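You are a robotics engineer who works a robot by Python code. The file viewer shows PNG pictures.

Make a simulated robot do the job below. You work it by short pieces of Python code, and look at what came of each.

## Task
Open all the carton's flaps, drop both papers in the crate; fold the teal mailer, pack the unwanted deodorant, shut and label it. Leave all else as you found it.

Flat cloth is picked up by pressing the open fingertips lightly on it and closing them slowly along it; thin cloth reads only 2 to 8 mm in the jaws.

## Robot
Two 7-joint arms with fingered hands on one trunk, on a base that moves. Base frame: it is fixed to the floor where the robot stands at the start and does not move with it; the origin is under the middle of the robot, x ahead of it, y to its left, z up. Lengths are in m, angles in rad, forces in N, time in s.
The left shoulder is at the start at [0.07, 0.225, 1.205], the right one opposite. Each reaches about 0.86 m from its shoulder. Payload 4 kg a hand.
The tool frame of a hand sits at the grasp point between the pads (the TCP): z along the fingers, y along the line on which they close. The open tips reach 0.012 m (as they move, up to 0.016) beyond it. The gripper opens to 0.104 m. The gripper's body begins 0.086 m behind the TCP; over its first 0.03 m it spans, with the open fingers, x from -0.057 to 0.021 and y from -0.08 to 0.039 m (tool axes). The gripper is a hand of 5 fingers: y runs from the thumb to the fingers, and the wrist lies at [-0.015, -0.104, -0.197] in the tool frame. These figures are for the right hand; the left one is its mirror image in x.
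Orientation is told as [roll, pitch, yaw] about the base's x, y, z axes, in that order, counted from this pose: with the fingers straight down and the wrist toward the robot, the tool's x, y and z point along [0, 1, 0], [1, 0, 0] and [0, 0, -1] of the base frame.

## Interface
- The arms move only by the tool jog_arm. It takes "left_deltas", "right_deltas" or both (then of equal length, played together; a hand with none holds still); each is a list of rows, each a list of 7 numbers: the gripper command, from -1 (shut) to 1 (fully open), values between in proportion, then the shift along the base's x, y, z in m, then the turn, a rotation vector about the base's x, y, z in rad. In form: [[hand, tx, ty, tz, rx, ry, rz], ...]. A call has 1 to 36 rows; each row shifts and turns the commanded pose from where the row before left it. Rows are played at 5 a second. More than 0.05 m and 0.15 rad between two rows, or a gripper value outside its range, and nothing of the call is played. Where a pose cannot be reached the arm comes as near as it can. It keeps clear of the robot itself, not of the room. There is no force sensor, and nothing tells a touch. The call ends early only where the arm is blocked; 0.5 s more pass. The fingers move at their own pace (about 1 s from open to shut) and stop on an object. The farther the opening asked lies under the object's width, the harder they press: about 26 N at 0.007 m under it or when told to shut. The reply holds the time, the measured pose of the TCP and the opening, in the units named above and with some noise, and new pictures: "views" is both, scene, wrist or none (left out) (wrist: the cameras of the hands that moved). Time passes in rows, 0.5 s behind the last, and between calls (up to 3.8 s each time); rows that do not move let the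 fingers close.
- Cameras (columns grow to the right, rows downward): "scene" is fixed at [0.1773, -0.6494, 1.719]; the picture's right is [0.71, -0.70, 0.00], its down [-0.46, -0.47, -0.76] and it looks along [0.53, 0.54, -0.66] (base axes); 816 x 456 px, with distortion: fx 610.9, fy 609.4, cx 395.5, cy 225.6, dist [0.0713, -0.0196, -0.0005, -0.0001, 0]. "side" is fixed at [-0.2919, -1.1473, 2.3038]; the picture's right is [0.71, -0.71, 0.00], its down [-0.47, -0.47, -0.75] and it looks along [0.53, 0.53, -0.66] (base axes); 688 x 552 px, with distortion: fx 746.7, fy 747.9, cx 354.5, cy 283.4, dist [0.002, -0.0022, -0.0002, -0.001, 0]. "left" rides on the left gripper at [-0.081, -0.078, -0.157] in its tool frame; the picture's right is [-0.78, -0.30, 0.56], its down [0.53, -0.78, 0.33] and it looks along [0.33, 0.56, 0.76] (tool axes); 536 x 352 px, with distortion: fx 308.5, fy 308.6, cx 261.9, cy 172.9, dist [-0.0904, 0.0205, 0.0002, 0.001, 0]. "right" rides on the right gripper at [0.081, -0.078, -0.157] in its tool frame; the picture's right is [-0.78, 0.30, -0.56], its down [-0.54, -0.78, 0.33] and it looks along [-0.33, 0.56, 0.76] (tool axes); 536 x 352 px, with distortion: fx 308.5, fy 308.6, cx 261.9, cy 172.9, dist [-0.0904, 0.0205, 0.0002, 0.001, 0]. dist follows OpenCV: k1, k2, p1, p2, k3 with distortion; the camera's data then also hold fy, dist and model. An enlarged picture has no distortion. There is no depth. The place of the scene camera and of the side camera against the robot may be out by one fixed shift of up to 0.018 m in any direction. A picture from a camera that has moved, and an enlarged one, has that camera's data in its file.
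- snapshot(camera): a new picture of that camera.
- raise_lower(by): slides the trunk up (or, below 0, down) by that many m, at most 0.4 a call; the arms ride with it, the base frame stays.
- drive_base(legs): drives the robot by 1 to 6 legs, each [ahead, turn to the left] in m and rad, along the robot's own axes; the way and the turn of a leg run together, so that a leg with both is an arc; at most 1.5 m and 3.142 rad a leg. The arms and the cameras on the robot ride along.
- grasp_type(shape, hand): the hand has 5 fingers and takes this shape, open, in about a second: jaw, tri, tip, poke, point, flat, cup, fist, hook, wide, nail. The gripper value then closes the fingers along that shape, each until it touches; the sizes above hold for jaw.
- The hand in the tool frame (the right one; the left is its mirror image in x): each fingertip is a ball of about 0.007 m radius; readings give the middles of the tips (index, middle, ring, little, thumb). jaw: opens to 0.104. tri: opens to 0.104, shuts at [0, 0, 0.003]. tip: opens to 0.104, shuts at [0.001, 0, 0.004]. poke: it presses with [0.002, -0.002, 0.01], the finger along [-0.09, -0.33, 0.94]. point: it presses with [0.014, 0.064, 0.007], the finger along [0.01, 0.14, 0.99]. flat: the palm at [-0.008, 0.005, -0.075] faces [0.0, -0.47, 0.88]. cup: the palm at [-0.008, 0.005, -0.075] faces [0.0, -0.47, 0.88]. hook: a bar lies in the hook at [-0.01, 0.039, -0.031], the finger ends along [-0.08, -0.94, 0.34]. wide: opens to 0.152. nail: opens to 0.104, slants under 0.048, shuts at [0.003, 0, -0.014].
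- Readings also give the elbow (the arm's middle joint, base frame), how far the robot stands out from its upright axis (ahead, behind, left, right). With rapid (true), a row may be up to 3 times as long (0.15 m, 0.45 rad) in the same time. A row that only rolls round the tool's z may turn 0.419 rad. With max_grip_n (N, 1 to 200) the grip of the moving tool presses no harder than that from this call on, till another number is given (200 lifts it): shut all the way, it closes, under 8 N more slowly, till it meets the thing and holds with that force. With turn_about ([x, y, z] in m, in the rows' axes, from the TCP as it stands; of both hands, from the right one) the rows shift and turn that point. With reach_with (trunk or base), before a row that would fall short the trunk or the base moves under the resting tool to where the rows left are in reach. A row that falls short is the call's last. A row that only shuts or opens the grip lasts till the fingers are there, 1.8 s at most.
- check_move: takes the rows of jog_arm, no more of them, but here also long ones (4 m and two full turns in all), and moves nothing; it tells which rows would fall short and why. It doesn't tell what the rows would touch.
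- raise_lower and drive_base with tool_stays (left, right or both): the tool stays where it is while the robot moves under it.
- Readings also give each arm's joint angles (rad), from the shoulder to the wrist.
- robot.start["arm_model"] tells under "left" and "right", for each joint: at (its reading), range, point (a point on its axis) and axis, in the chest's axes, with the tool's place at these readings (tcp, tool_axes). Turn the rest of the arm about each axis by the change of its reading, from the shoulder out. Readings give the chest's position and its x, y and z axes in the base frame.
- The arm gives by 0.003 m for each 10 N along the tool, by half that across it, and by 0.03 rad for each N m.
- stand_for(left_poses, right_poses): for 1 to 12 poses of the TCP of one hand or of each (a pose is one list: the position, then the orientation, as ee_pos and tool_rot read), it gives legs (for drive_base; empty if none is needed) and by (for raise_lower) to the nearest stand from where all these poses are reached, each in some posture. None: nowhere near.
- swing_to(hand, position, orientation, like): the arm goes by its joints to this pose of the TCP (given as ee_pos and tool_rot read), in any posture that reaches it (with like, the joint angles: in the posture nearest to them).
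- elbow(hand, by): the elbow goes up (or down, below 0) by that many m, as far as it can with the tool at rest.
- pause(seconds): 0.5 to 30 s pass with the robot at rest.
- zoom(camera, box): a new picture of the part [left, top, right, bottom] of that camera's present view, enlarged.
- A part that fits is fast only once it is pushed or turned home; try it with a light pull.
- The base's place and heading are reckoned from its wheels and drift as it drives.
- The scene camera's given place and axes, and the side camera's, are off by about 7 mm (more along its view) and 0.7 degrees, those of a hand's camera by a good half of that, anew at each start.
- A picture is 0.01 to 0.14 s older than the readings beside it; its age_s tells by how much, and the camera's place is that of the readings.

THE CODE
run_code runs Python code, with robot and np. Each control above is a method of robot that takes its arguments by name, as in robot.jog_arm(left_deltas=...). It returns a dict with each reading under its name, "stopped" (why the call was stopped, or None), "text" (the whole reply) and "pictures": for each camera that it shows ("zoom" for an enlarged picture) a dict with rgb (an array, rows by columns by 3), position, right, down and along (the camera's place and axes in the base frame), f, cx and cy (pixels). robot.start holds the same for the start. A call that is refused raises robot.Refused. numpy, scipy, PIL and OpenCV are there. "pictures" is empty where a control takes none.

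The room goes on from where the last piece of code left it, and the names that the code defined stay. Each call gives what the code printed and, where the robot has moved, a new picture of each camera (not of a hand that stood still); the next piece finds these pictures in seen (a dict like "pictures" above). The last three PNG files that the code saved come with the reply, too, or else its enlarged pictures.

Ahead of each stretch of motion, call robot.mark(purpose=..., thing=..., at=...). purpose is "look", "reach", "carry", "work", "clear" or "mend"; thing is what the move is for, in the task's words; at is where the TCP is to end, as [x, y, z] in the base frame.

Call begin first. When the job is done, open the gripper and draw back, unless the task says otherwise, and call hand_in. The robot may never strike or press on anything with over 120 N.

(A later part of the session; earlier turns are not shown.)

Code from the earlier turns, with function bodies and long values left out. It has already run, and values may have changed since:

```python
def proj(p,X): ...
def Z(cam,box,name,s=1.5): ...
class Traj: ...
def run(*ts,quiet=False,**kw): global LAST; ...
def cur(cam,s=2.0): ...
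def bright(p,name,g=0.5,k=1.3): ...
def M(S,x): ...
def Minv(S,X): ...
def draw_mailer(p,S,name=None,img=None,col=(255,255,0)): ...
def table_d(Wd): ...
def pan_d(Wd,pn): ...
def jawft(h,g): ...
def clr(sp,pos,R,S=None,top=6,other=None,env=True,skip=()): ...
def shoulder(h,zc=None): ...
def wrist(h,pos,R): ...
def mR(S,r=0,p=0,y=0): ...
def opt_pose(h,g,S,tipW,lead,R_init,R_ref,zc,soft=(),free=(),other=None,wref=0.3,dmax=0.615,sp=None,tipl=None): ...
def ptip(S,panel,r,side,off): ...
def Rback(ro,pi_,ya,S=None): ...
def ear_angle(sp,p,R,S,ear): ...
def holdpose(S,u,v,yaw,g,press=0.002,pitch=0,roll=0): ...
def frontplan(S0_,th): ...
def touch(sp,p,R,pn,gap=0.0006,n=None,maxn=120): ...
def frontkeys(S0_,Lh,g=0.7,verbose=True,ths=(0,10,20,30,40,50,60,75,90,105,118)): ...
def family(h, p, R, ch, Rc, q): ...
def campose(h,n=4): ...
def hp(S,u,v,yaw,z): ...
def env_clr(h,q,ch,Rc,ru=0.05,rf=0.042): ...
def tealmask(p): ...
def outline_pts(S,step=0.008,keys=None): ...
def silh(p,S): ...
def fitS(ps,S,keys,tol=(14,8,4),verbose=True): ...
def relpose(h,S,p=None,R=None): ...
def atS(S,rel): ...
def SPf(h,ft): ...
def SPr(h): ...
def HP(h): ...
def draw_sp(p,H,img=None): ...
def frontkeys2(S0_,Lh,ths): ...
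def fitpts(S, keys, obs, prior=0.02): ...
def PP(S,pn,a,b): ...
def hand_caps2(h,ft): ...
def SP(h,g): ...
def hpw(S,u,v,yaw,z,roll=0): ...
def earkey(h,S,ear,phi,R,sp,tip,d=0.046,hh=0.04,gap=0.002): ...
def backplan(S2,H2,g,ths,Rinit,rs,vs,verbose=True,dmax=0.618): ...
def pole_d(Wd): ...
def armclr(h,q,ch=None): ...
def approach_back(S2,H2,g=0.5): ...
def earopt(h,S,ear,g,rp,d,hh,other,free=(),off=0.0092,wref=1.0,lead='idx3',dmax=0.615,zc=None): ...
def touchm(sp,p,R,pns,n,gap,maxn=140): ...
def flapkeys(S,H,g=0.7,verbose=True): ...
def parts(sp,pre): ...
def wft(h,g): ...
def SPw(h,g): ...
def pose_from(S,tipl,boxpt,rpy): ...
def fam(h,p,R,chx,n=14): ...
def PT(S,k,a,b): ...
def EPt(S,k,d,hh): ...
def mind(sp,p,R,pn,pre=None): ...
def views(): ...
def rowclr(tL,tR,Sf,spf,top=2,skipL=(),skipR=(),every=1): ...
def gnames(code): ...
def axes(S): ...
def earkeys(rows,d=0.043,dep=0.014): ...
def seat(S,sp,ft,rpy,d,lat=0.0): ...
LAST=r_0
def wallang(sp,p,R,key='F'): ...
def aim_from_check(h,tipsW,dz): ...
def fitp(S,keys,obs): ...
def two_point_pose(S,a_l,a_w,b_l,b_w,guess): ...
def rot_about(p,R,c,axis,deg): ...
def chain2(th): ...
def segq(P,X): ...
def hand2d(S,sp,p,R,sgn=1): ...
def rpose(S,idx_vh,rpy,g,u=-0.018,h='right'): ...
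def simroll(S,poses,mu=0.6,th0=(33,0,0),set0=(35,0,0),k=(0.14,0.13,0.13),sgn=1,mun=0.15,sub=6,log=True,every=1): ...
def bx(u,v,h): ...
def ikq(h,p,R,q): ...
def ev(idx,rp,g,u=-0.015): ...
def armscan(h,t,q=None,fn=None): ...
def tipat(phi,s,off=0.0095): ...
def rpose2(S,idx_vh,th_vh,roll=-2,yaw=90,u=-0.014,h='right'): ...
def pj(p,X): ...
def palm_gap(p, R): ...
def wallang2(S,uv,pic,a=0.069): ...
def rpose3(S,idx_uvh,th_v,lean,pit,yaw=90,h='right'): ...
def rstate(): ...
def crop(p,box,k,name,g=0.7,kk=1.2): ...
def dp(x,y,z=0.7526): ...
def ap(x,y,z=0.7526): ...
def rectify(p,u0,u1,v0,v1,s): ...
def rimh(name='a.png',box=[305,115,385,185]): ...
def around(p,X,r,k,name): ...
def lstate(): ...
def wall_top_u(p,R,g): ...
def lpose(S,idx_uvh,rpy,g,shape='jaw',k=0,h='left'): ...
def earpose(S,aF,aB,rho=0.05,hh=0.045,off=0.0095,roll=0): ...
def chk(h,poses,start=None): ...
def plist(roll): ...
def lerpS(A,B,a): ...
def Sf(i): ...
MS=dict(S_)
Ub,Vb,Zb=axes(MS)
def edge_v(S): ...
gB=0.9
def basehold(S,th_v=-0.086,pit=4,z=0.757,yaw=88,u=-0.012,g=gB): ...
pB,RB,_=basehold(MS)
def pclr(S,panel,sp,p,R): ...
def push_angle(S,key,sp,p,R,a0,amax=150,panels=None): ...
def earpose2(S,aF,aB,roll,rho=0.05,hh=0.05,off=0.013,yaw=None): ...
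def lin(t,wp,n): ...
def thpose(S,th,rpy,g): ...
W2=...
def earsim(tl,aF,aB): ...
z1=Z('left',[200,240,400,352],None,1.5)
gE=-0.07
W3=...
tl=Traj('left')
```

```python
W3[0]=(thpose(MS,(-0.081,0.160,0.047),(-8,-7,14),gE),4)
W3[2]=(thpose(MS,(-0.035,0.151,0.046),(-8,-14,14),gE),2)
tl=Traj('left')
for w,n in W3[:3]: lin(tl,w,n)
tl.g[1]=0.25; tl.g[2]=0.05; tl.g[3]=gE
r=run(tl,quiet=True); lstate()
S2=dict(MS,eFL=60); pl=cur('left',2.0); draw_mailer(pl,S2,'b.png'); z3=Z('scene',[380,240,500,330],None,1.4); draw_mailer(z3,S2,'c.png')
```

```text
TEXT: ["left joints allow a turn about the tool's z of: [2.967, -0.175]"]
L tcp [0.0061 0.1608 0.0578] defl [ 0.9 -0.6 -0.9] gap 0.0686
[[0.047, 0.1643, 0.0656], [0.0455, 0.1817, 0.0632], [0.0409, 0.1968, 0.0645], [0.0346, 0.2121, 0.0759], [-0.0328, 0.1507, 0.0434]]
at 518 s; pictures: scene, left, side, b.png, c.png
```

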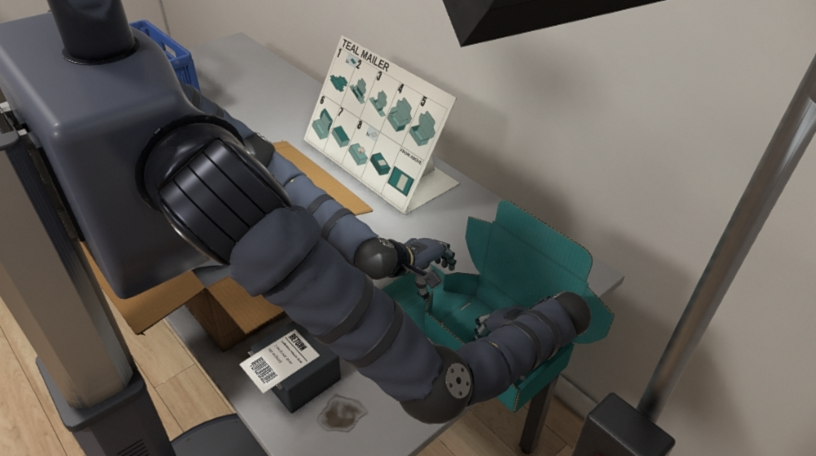

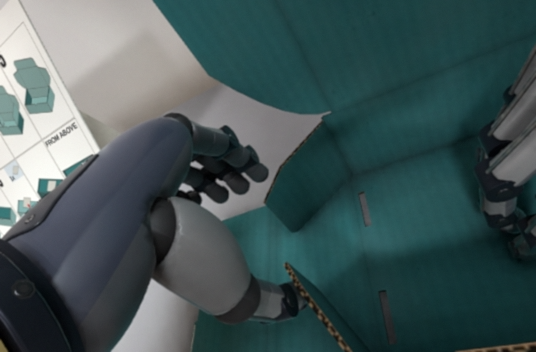

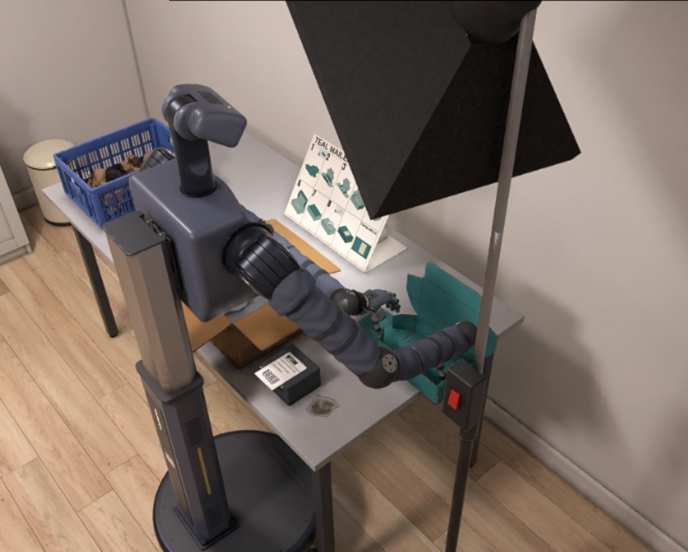

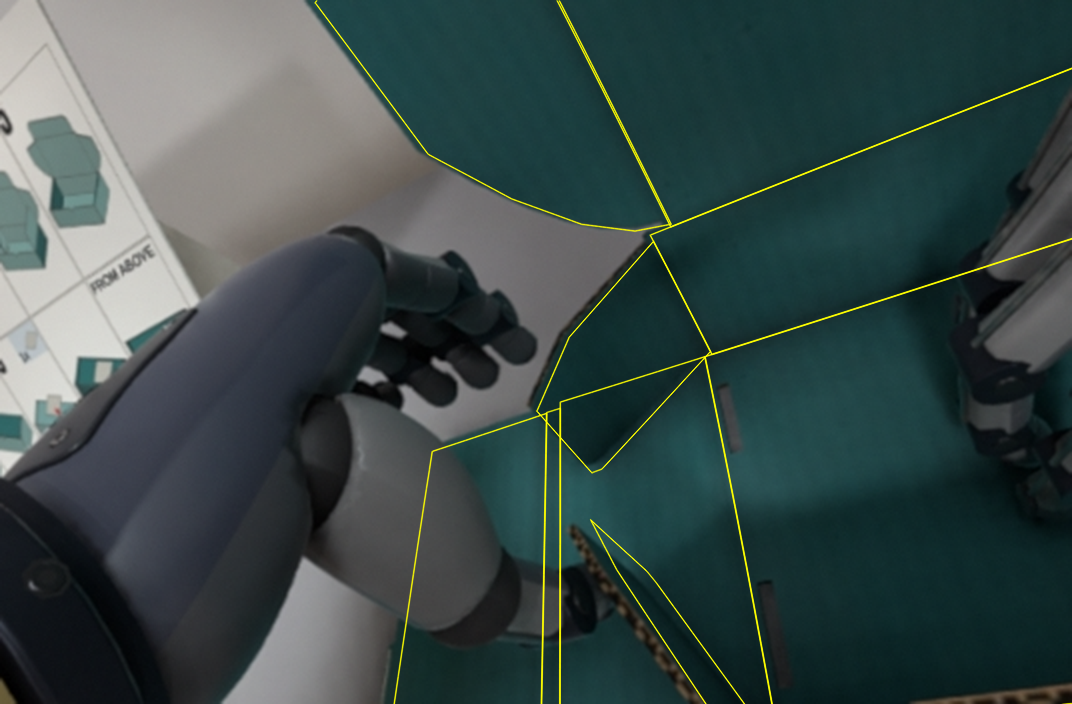

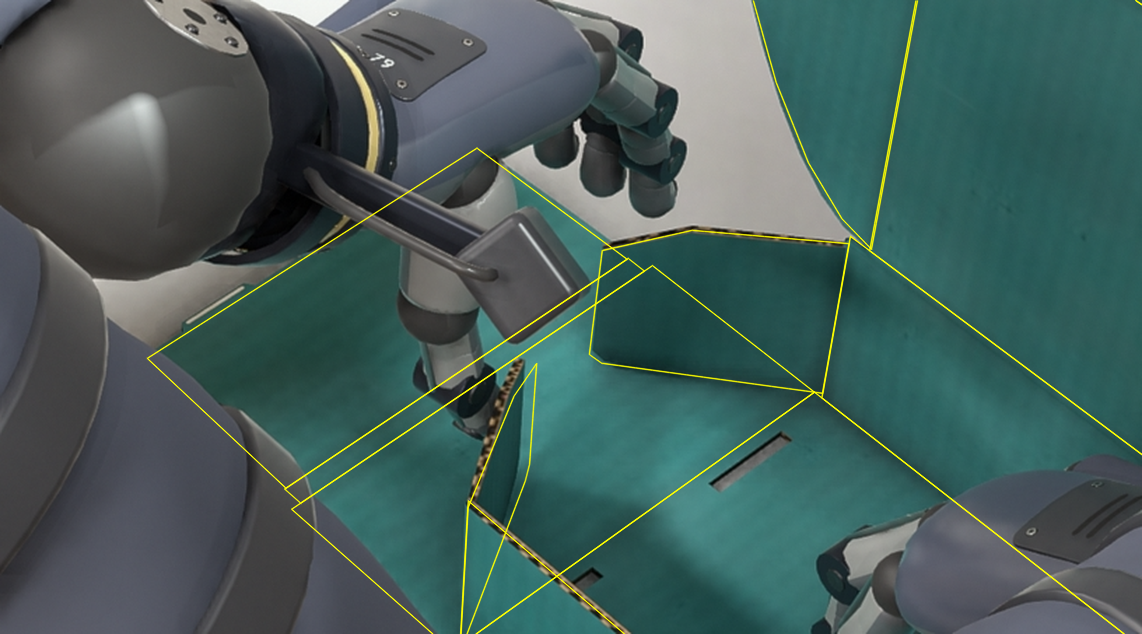

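```python
tl=Traj('left')
lin(tl,(thpose(MS,(-0.036,0.147,0.047),(-9,-2,12),gE)),2)
p_,R_,_=thpose(MS,(-0.041,0.128,0.047),(-10,0,6),gE); lin(tl,(p_,R_,-0.2),3)
p_,R_,_=thpose(MS,(-0.041,0.113,0.047),(-11,0,4),gE); lin(tl,(p_,R_,-0.35),3)
r=run(tl,quiet=True,max_grip_n=10); lstate(); rstate()
S2=dict(MS,eFL=100,eBL=100); pl=cur('left',2.0); draw_mailer(pl,S2,'b.png'); z3=Z('scene',[380,240,500,330],None,1.4); draw_mailer(z3,S2,'c.png')
```

```text
TEXT: ["left joints allow a turn about the tool's z of: [2.094, -0.175]"]
L tcp [0.0024 0.1165 0.048 ] defl [ 0.2  0.  -1.3] gap 0.0501
[[0.0353, 0.112, 0.0451], [0.0338, 0.1284, 0.0431], [0.0327, 0.145, 0.0425], [0.0329, 0.1622, 0.0516], [-0.0311, 0.1146, 0.0451]]
tcp [-0.0143 -0.0266  0.0153] defl [-2.2  2.1  9.6] gap 0.095
[[-0.0191, 0.0297, 0.0095], [-0.0015, 0.0282, 0.0099], [0.0153, 0.0294, 0.012], [0.03, 0.0292, 0.0314], [-0.0159, -0.0836, 0.0163]]
at 520 s; pictures: scene, left, side, b.png, c.png
```

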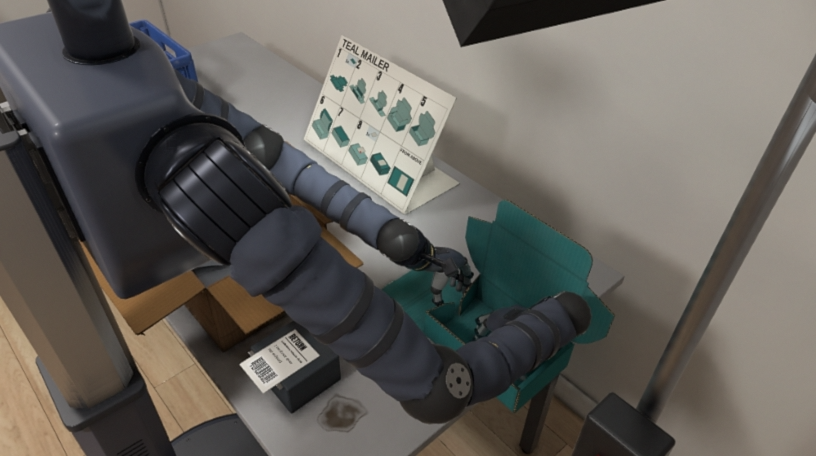

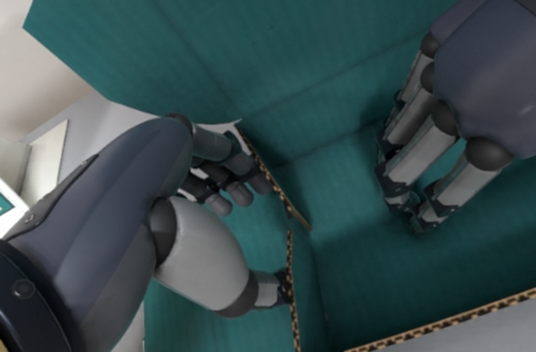

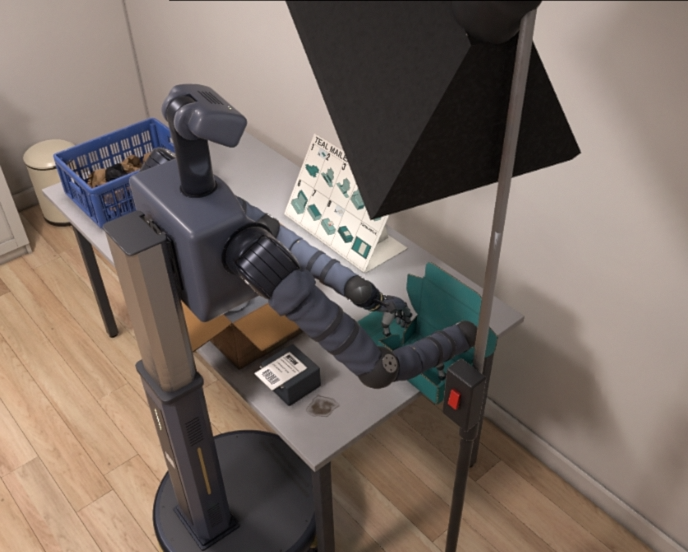

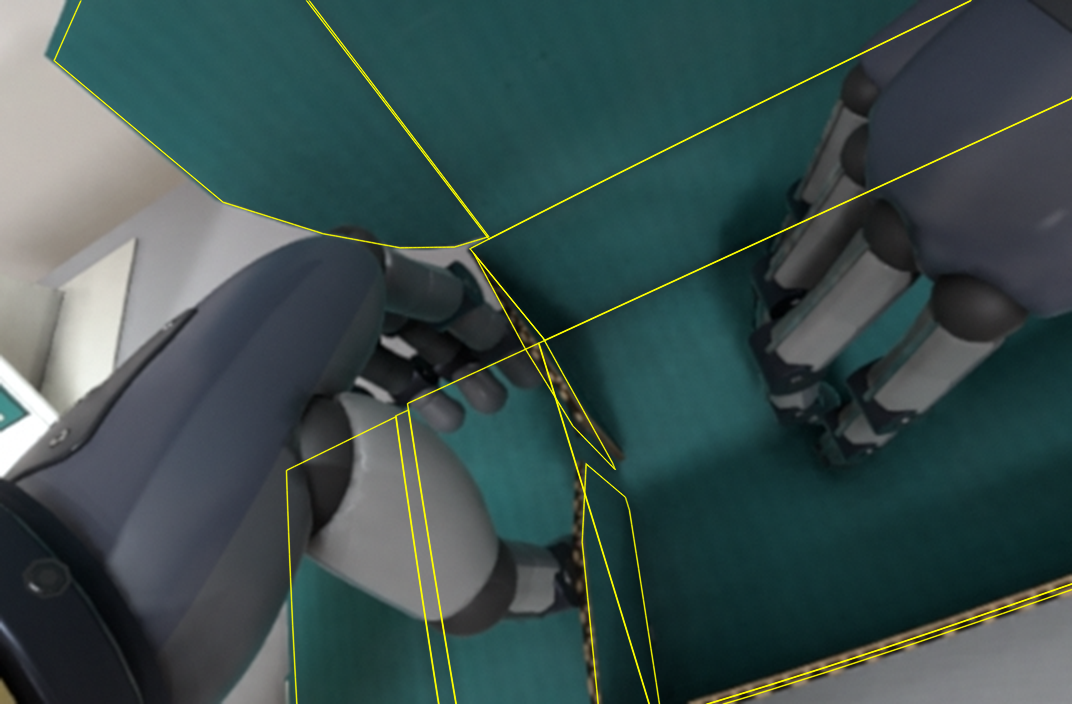

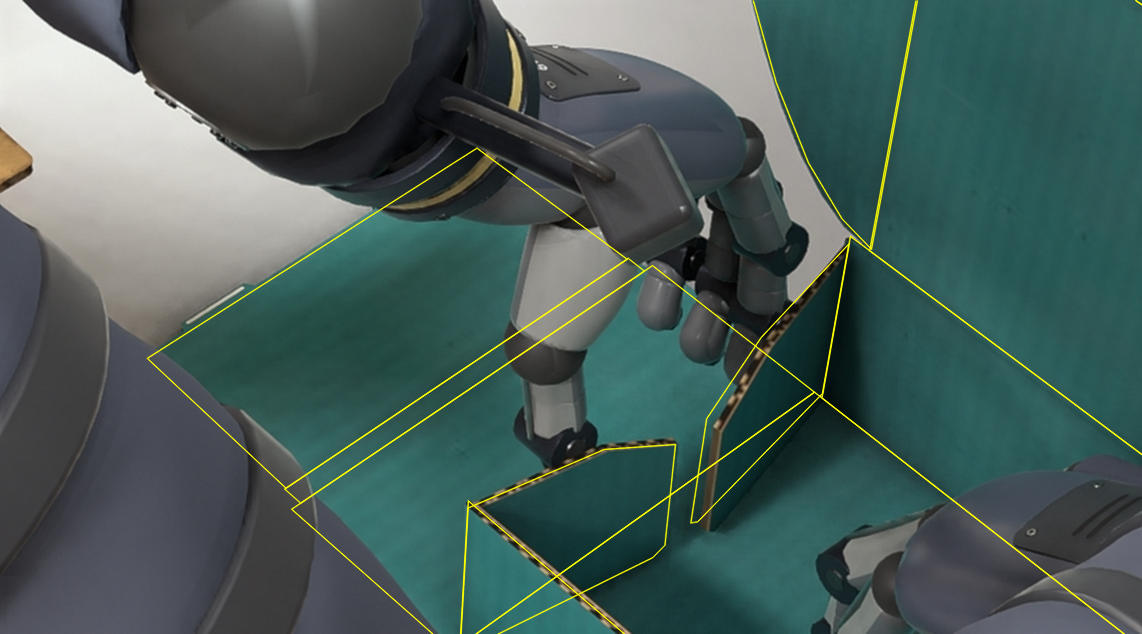

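```python
def gw(gap): return gap/0.076-1
pO,RO,_=thpose(MS,(-0.0335,0.087,0.047),(-15,0,3),-0.35)
tl=Traj('left'); tl.to(pO,RO,-0.35,n=4); tl.hold(1)
earsim(tl,99,100)
def hookpose(S,r,th,u,gap=0.06,pit=25,yaw=-12,roll=0,off=0.009):
    a=np.radians(th); return lpose(S,(u,0.1155+r*np.cos(a)+off*np.sin(a),r*np.sin(a)-off*np.cos(a)),(roll,pit,yaw),gw(gap),'wide')
pH0,RH,gH=lpose(MS,(0.088,0.236,0.013),(0,25,-10),gw(0.062),'wide')
t2=Traj('left',[pO,RO,-0.35]); 
t2.via([thpose(MS,(-0.034,0.135,0.052),(-9,0,2),-0.35),lpose(MS,(0.045,0.19,0.075),(-3,10,-4),-0.3,'wide'),(pH0+[0,0,0.05],RH,gH),(pH0+[0,0,0.025],RH,gH)],v=0.03,w=0.12,smooth=0.015)
S3=dict(MS,eFL=73,eBL=73)
for i in range(len(t2.p)): print(i,clr(SPw('left',t2.g[i]),t2.p[i],t2.R[i],S3,top=3,other=(SP('right',gB),pB,RB),skip=('eFL','eBL') if i<4 else ()))
tt=Traj('left'); [tt.add(p,R,g) for t in (tl,t2) for p,R,g in zip(t.p[1:],t.R[1:],t.g[1:])]
print(armscan('left',tt)[0]); print(robot.check_move(left_deltas=tt.rows())['text'][:200])
```

```text
0 -0.35 109 th2 104 idx2 th [-0.03   0.114  0.047] ix [0.034 0.112 0.047] || 18.8 wL mid1+ | 19.5 wL mid2+
1 -0.35 116 th2 112 idx2 th [-0.031  0.109  0.047] ix [0.034 0.107 0.047] || 18.9 wL mid1+ | 19.6 wL mid2+
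2 -0.35 127 th2 124 idx2 th [-0.032  0.1    0.047] ix [0.033 0.098 0.047] || 19.8 wL mid1+ | 20.5 wL mid2+
3 -0.35 137 th2 134 idx2 th [-0.033  0.091  0.047] ix [0.032 0.088 0.047] || 20.7 wL mid1+ | 21.4 wL mid2+
4 -0.35 140 th2 137 idx2 th [-0.034  0.087  0.047] ix [0.031 0.084 0.048] || 21.2 wL mid1+ | 21.5 lid mid1+
5 -0.35 140 th2 137 idx2 th [-0.034  0.087  0.047] ix [0.031 0.084 0.048] || 21.2 wL mid1+ | 21.5 lid mid1+
0 21.2 wL mid1+ | 21.5 lid mid1+ | 21.6 wL ring1+
1 21.2 wL mid1+ | 21.9 wL mid2+ | 22.9 wL ring1+
2 22.8 wL mid1+ | 23.5 wL mid2+ | 23.9 wL idx1+
3 18.9 wL idx1+ | 19.6 wL idx2+ | 24.2 wL mid1+
4 17.6 wL idx1+ | 18.9 wL palm+ | 19.1 wL idx2+
5 18.8 wL palm+ | 20.7 wL idx1+ | 25.8 wL idx2+
6 27.3 wL palm- | 31.3 wL idx1-
7 
8 
9 28.4 table midN+ | 29.0 table idxN+ | 31.6 table ringN+
[66, 66, 66, 66, 67, 67, 66, 66, 75, 90, 106, 118, 128, 122, 112]
every row is in reach
left fingertips at the last pose, as now bent (base frame): [[0.91, -0.027, 0.791], [0.913, -0.01, 0.791], [0.918, 0.005, 0.795], [0.928, 0.018, 0.805], [0.854, -0.008, 0.819]]
at 520 s; pictures: scene, side
```

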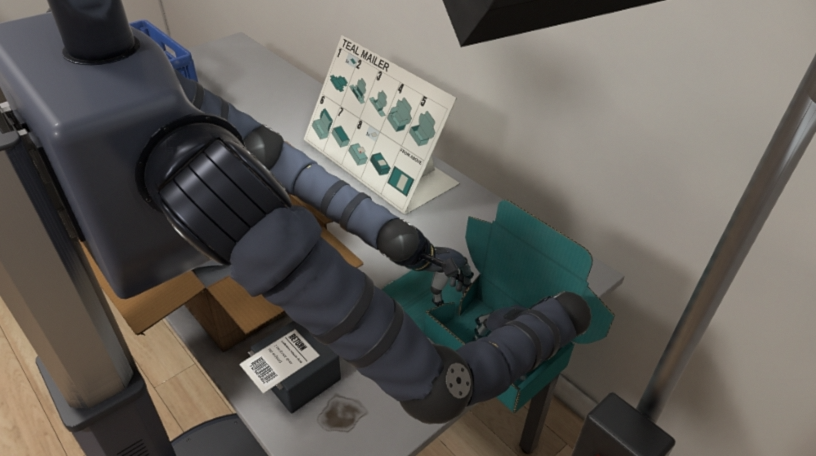

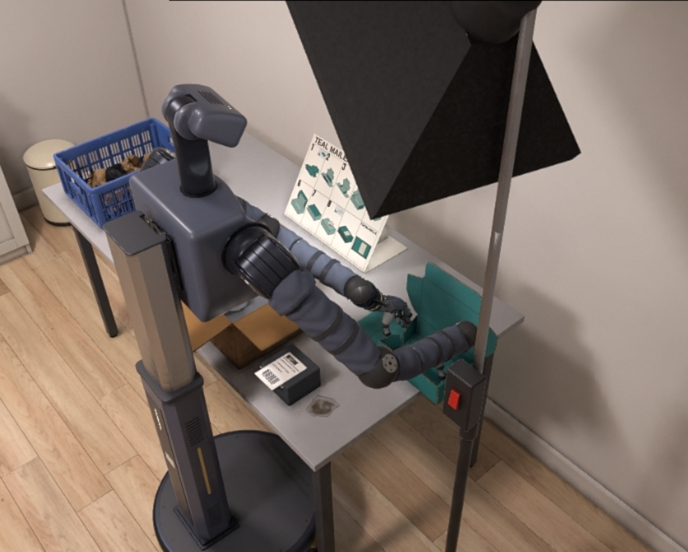

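```python
tl=Traj('left'); tl.to(pO+0.0015*Ub,RO,-0.35,n=4); tl.hold(1)
r=run(tl,quiet=True,max_grip_n=20); lstate()
z3=Z('scene',[380,240,500,330],None,1.2); draw_mailer(z3,dict(MS,eFL=132,eBL=134),'c.png')
t2=Traj('left'); 
t2.via([thpose(MS,(-0.034,0.135,0.052),(-9,0,2),-0.35),lpose(MS,(0.045,0.19,0.075),(-3,10,-4),-0.3,'wide'),(pH0+[0,0,0.05],RH,gH),(pH0+[0,0,0.008],RH,gH)],v=0.026,w=0.12,smooth=0.015)
robot.mark(purpose='reach',thing='teal mailer: left side flap',at=[float(x) for x in t2.p[-1]])
r=run(t2,quiet=True); lstate()
S3=dict(MS,eFL=73,eBL=73); z3=Z('scene',[380,240,500,330],None,1.4); draw_mailer(z3,S3,'a.png'); pl=cur('left',2.0); draw_mailer(pl,S3,'b.png')
```

```text
TEXT: ["left joints allow a turn about the tool's z of: [1.92, -0.175]"]
L tcp [0.0014 0.0904 0.0488] defl [ 0.8  1.  -0.6] gap 0.0492
[[0.0342, 0.0852, 0.0465], [0.033, 0.1014, 0.0433], [0.0322, 0.118, 0.0415], [0.0326, 0.1358, 0.0493], [-0.031, 0.0868, 0.0459]]
TEXT: ["left joints allow a turn about the tool's z of: [1.047, -0.698]"]
L tcp [0.0566 0.2487 0.039 ] defl [ 0.1  1.1 -1.1] gap 0.0624
[[0.0874, 0.2369, 0.0196], [0.0916, 0.2544, 0.0195], [0.0965, 0.2694, 0.0228], [0.105, 0.2824, 0.0323], [0.0211, 0.2546, 0.0524]]
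at 524 s; pictures: scene, left, side, c.png, a.png, b.png
```

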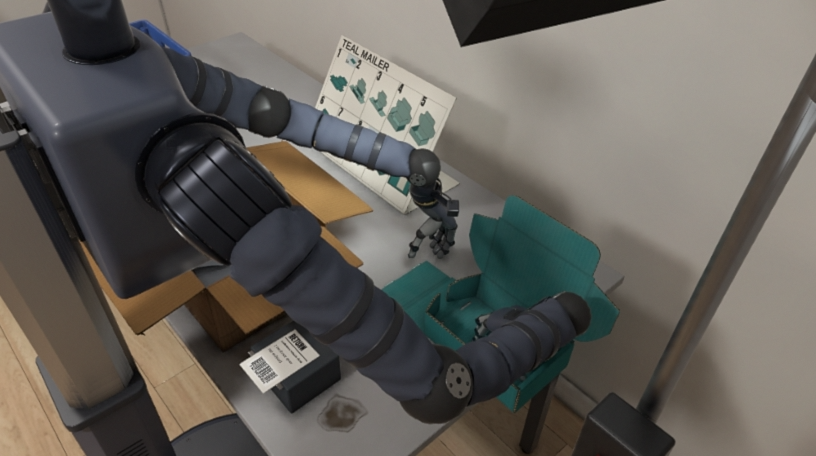

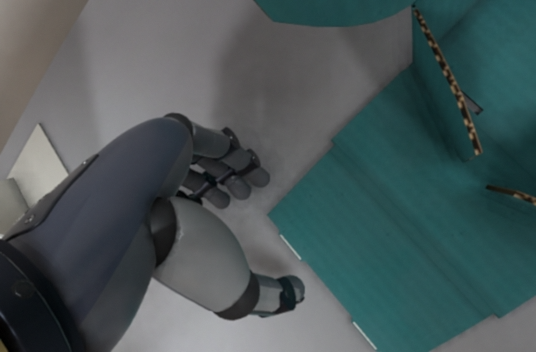

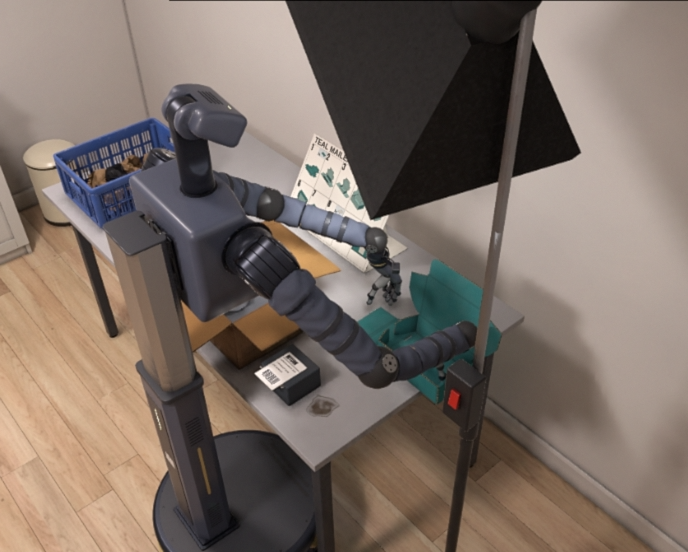

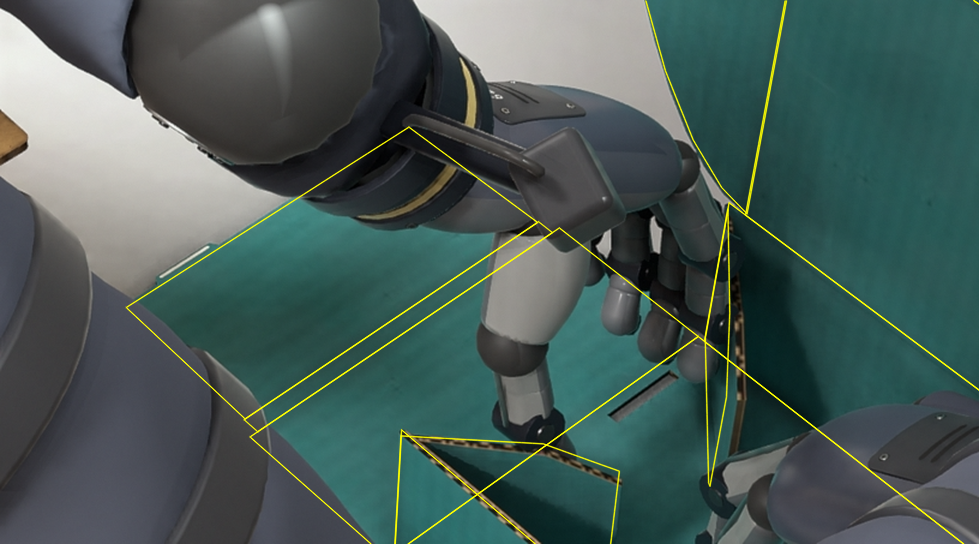

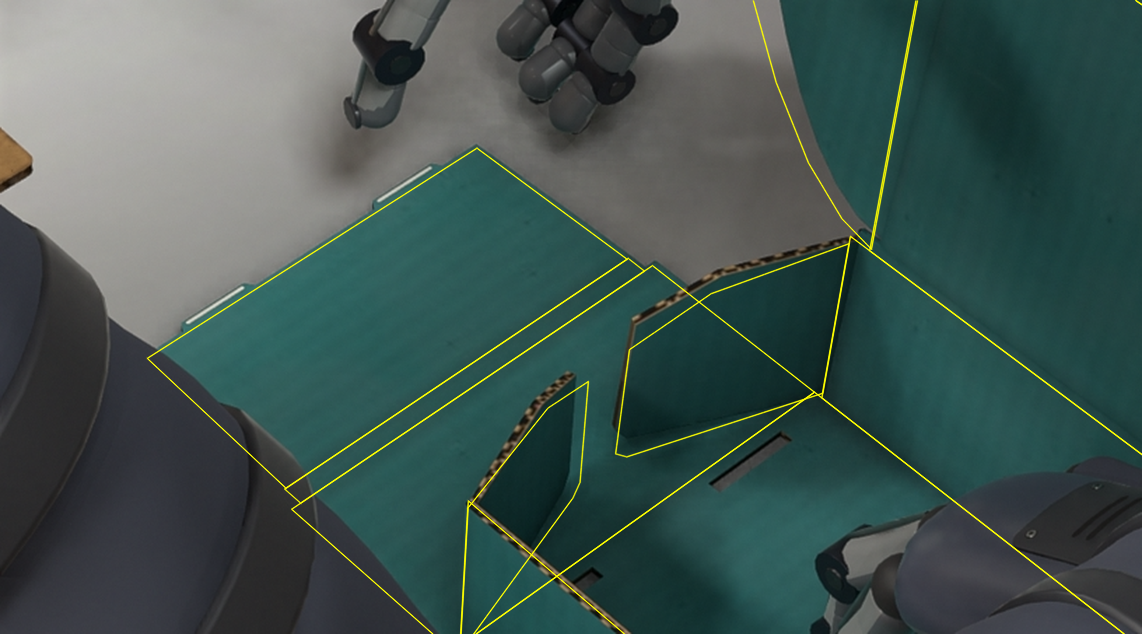

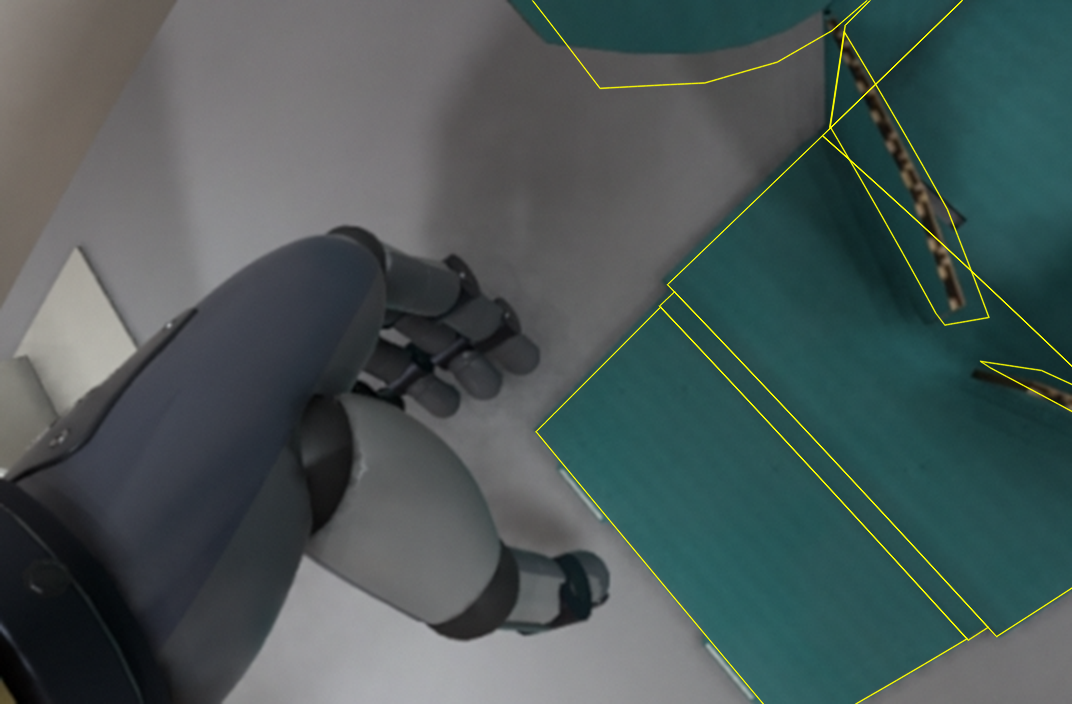

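```python
k_=z3['rgb'].shape[1]/1142.
MS=fitp(MS,['eFL','eBL','B'],[(z3,np.array([571,374])*k_,'eFL',0.07,0.049),(z3,np.array([635,320])*k_,'eBL',0.07,0.049),(z3,np.array([715,274])*k_,'eBL',0.045,0.063)])
sc_,sd_=views(); S_=fitS([sc_,sd_],MS,['B','lid'],tol=(14,8,4))
z1=Z('right',[100,230,330,352],None,1.6); bright(z1,'a.png',0.6,1.5)
z2=Z('scene',[480,335,590,425],None,1.6); bright(z2,'b.png',0.6,1.3)
```

```text
{'eFL': np.float64(68.631), 'eBL': np.float64(69.391), 'B': np.float64(84.263)} [ 0.  -0.1 -3.1  2.8  2.8 -3.3]
{'B': 83.3064, 'lid': -0.6647} inliers 252 of 374
at 524 s; pictures: a.png, b.png
```

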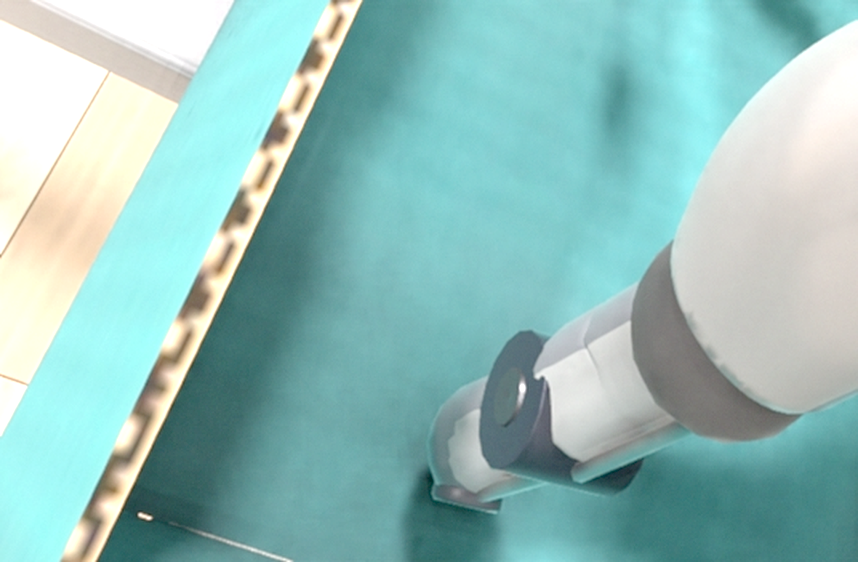

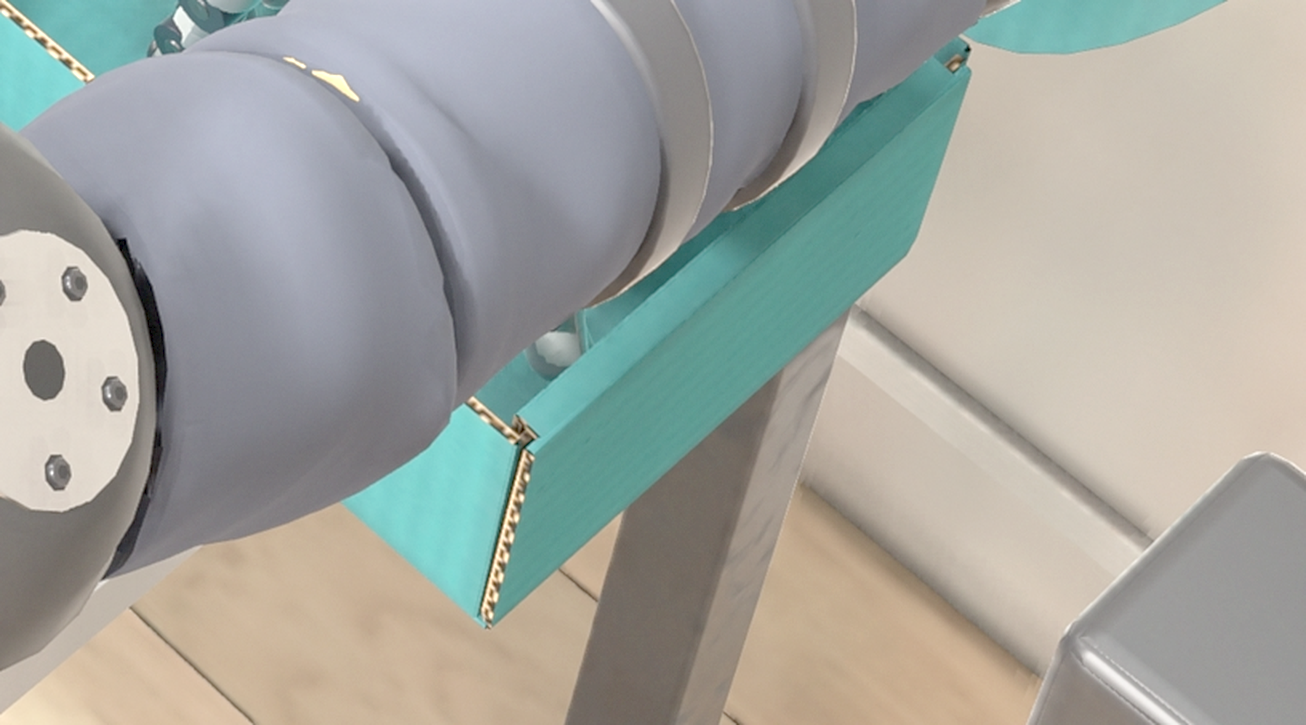

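```python
MS['B']=83.5; MS['lid']=-0.5
z1=Z('right',[120,320,200,352],None,2.0); bright(z1,'a.png',0.5,1.6)
for nm,X in (('slot in',(-0.051,-0.1071,0.0011)),('slot in2',(-0.024,-0.1071,0.0011)),('slot out',(-0.051,-0.1115,0.0011))): print(nm,proj(z1,bx(*X))[0].round(0))
zb=Z('scene',[490,320,626,396],None,1.0); o2=around(zb,bx(0.072,-0.112,0.068),60,7,'b.png')
za=Z('scene',[460,360,596,436],None,1.0); o2=around(za,bx(-0.072,-0.112,0.068),60,7,'c.png')
```

```text
slot in [244. 519.]
slot in2 [869. 724.]
slot out [183. 650.]
at 524 s; pictures: a.png, b.png, c.png
```

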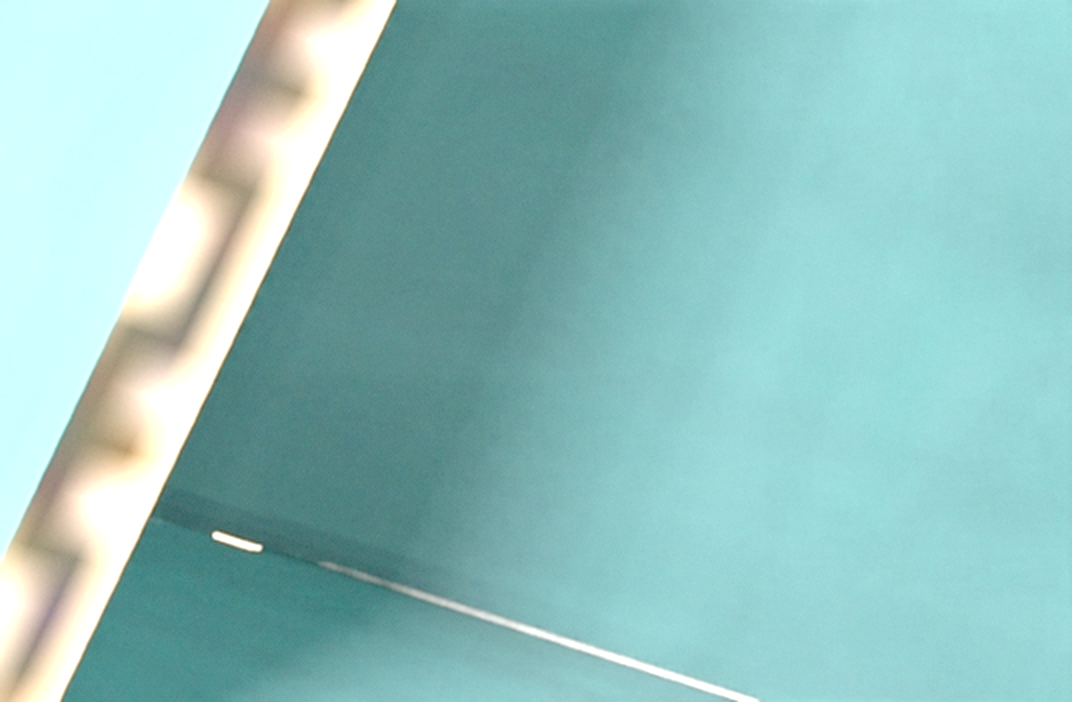

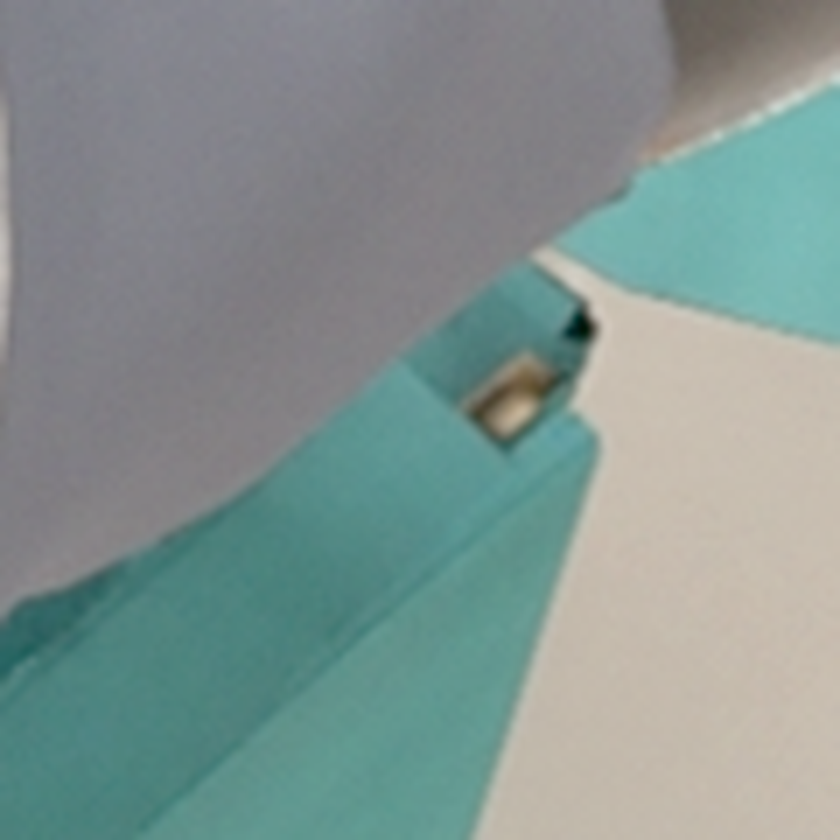

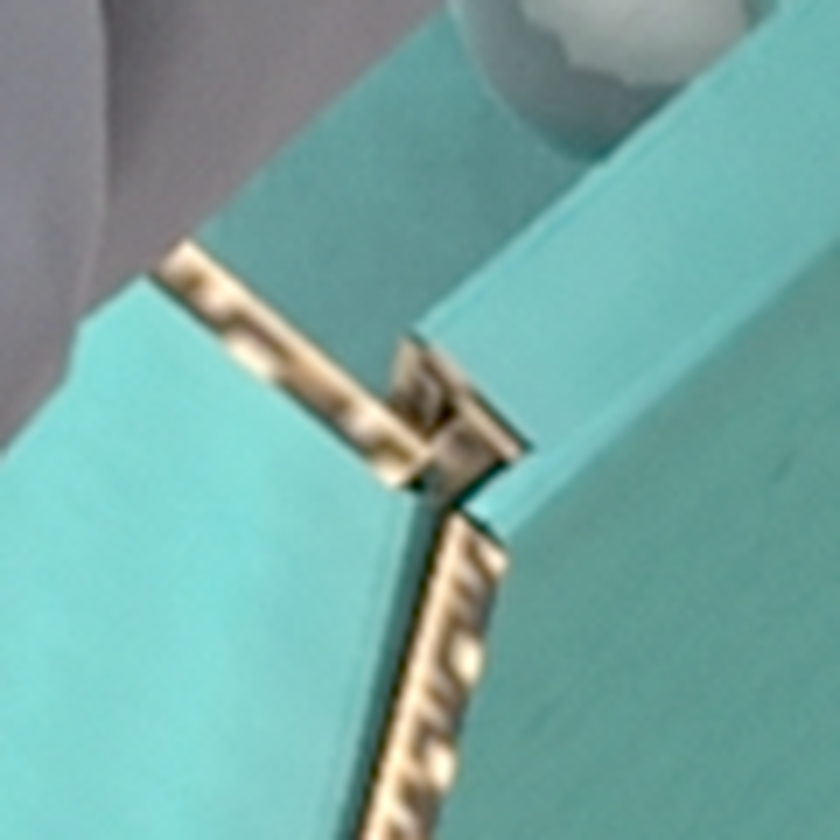

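```python
RT=mR(MS,0,-7,88); ftb=np.array(jawft('right',gB)); thc=Minv(MS,pB+RB@ftb[4]); print(thc)
pT=M(MS,np.array([thc[0],thc[1]-0.001,0.004]))-RT@ftb[4]; print(Minv(MS,pT),Minv(MS,pT+RT@ftb[0]))
tr=Traj('right'); tr.to(pT,RT,gB,n=5); print(armscan('right',tr)[0])
robot.mark(purpose='work',thing='teal mailer: tipped to raise the left flap',at=[float(x) for x in pT])
r=run(tr,quiet=True); rstate(); print(np.degrees(LAST['right_tool_rot']).round(1))
def tilt(S,deg):
    T=dict(S); ev=edge_v(S); a=np.radians(deg); c=M(S,np.array([0,ev-ev*np.cos(a),-ev*np.sin(a)])); T.update(cx=c[0],cy=c[1],z=c[2],roll=deg); return T
ST=tilt(MS,5.5); z3=Z('scene',[380,240,500,330],None,1.4); draw_mailer(z3,ST,'a.png'); pl=cur('left',2.0); draw_mailer(pl,ST,'b.png')
```

```text
[-0.014  -0.086   0.0077]
[-0.012  -0.0303  0.013 ] [-0.0161  0.0262  0.0169]
[133, 132, 130, 129, 128, 127]
TEXT: ["right joints allow a turn about the tool's z of: [5.061, -1.396]"]
tcp [-0.0136 -0.031   0.014 ] defl [-1.6 -0.7  1. ] gap 0.0952
[[-0.0184, 0.0256, 0.0174], [0.0, 0.0254, 0.0172], [0.0161, 0.0247, 0.0197], [0.0308, 0.0214, 0.0388], [-0.0153, -0.0874, 0.0058]]
[ 0.  -6.9 85.9]
at 525 s; pictures: scene, right, side, a.png, b.png
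```

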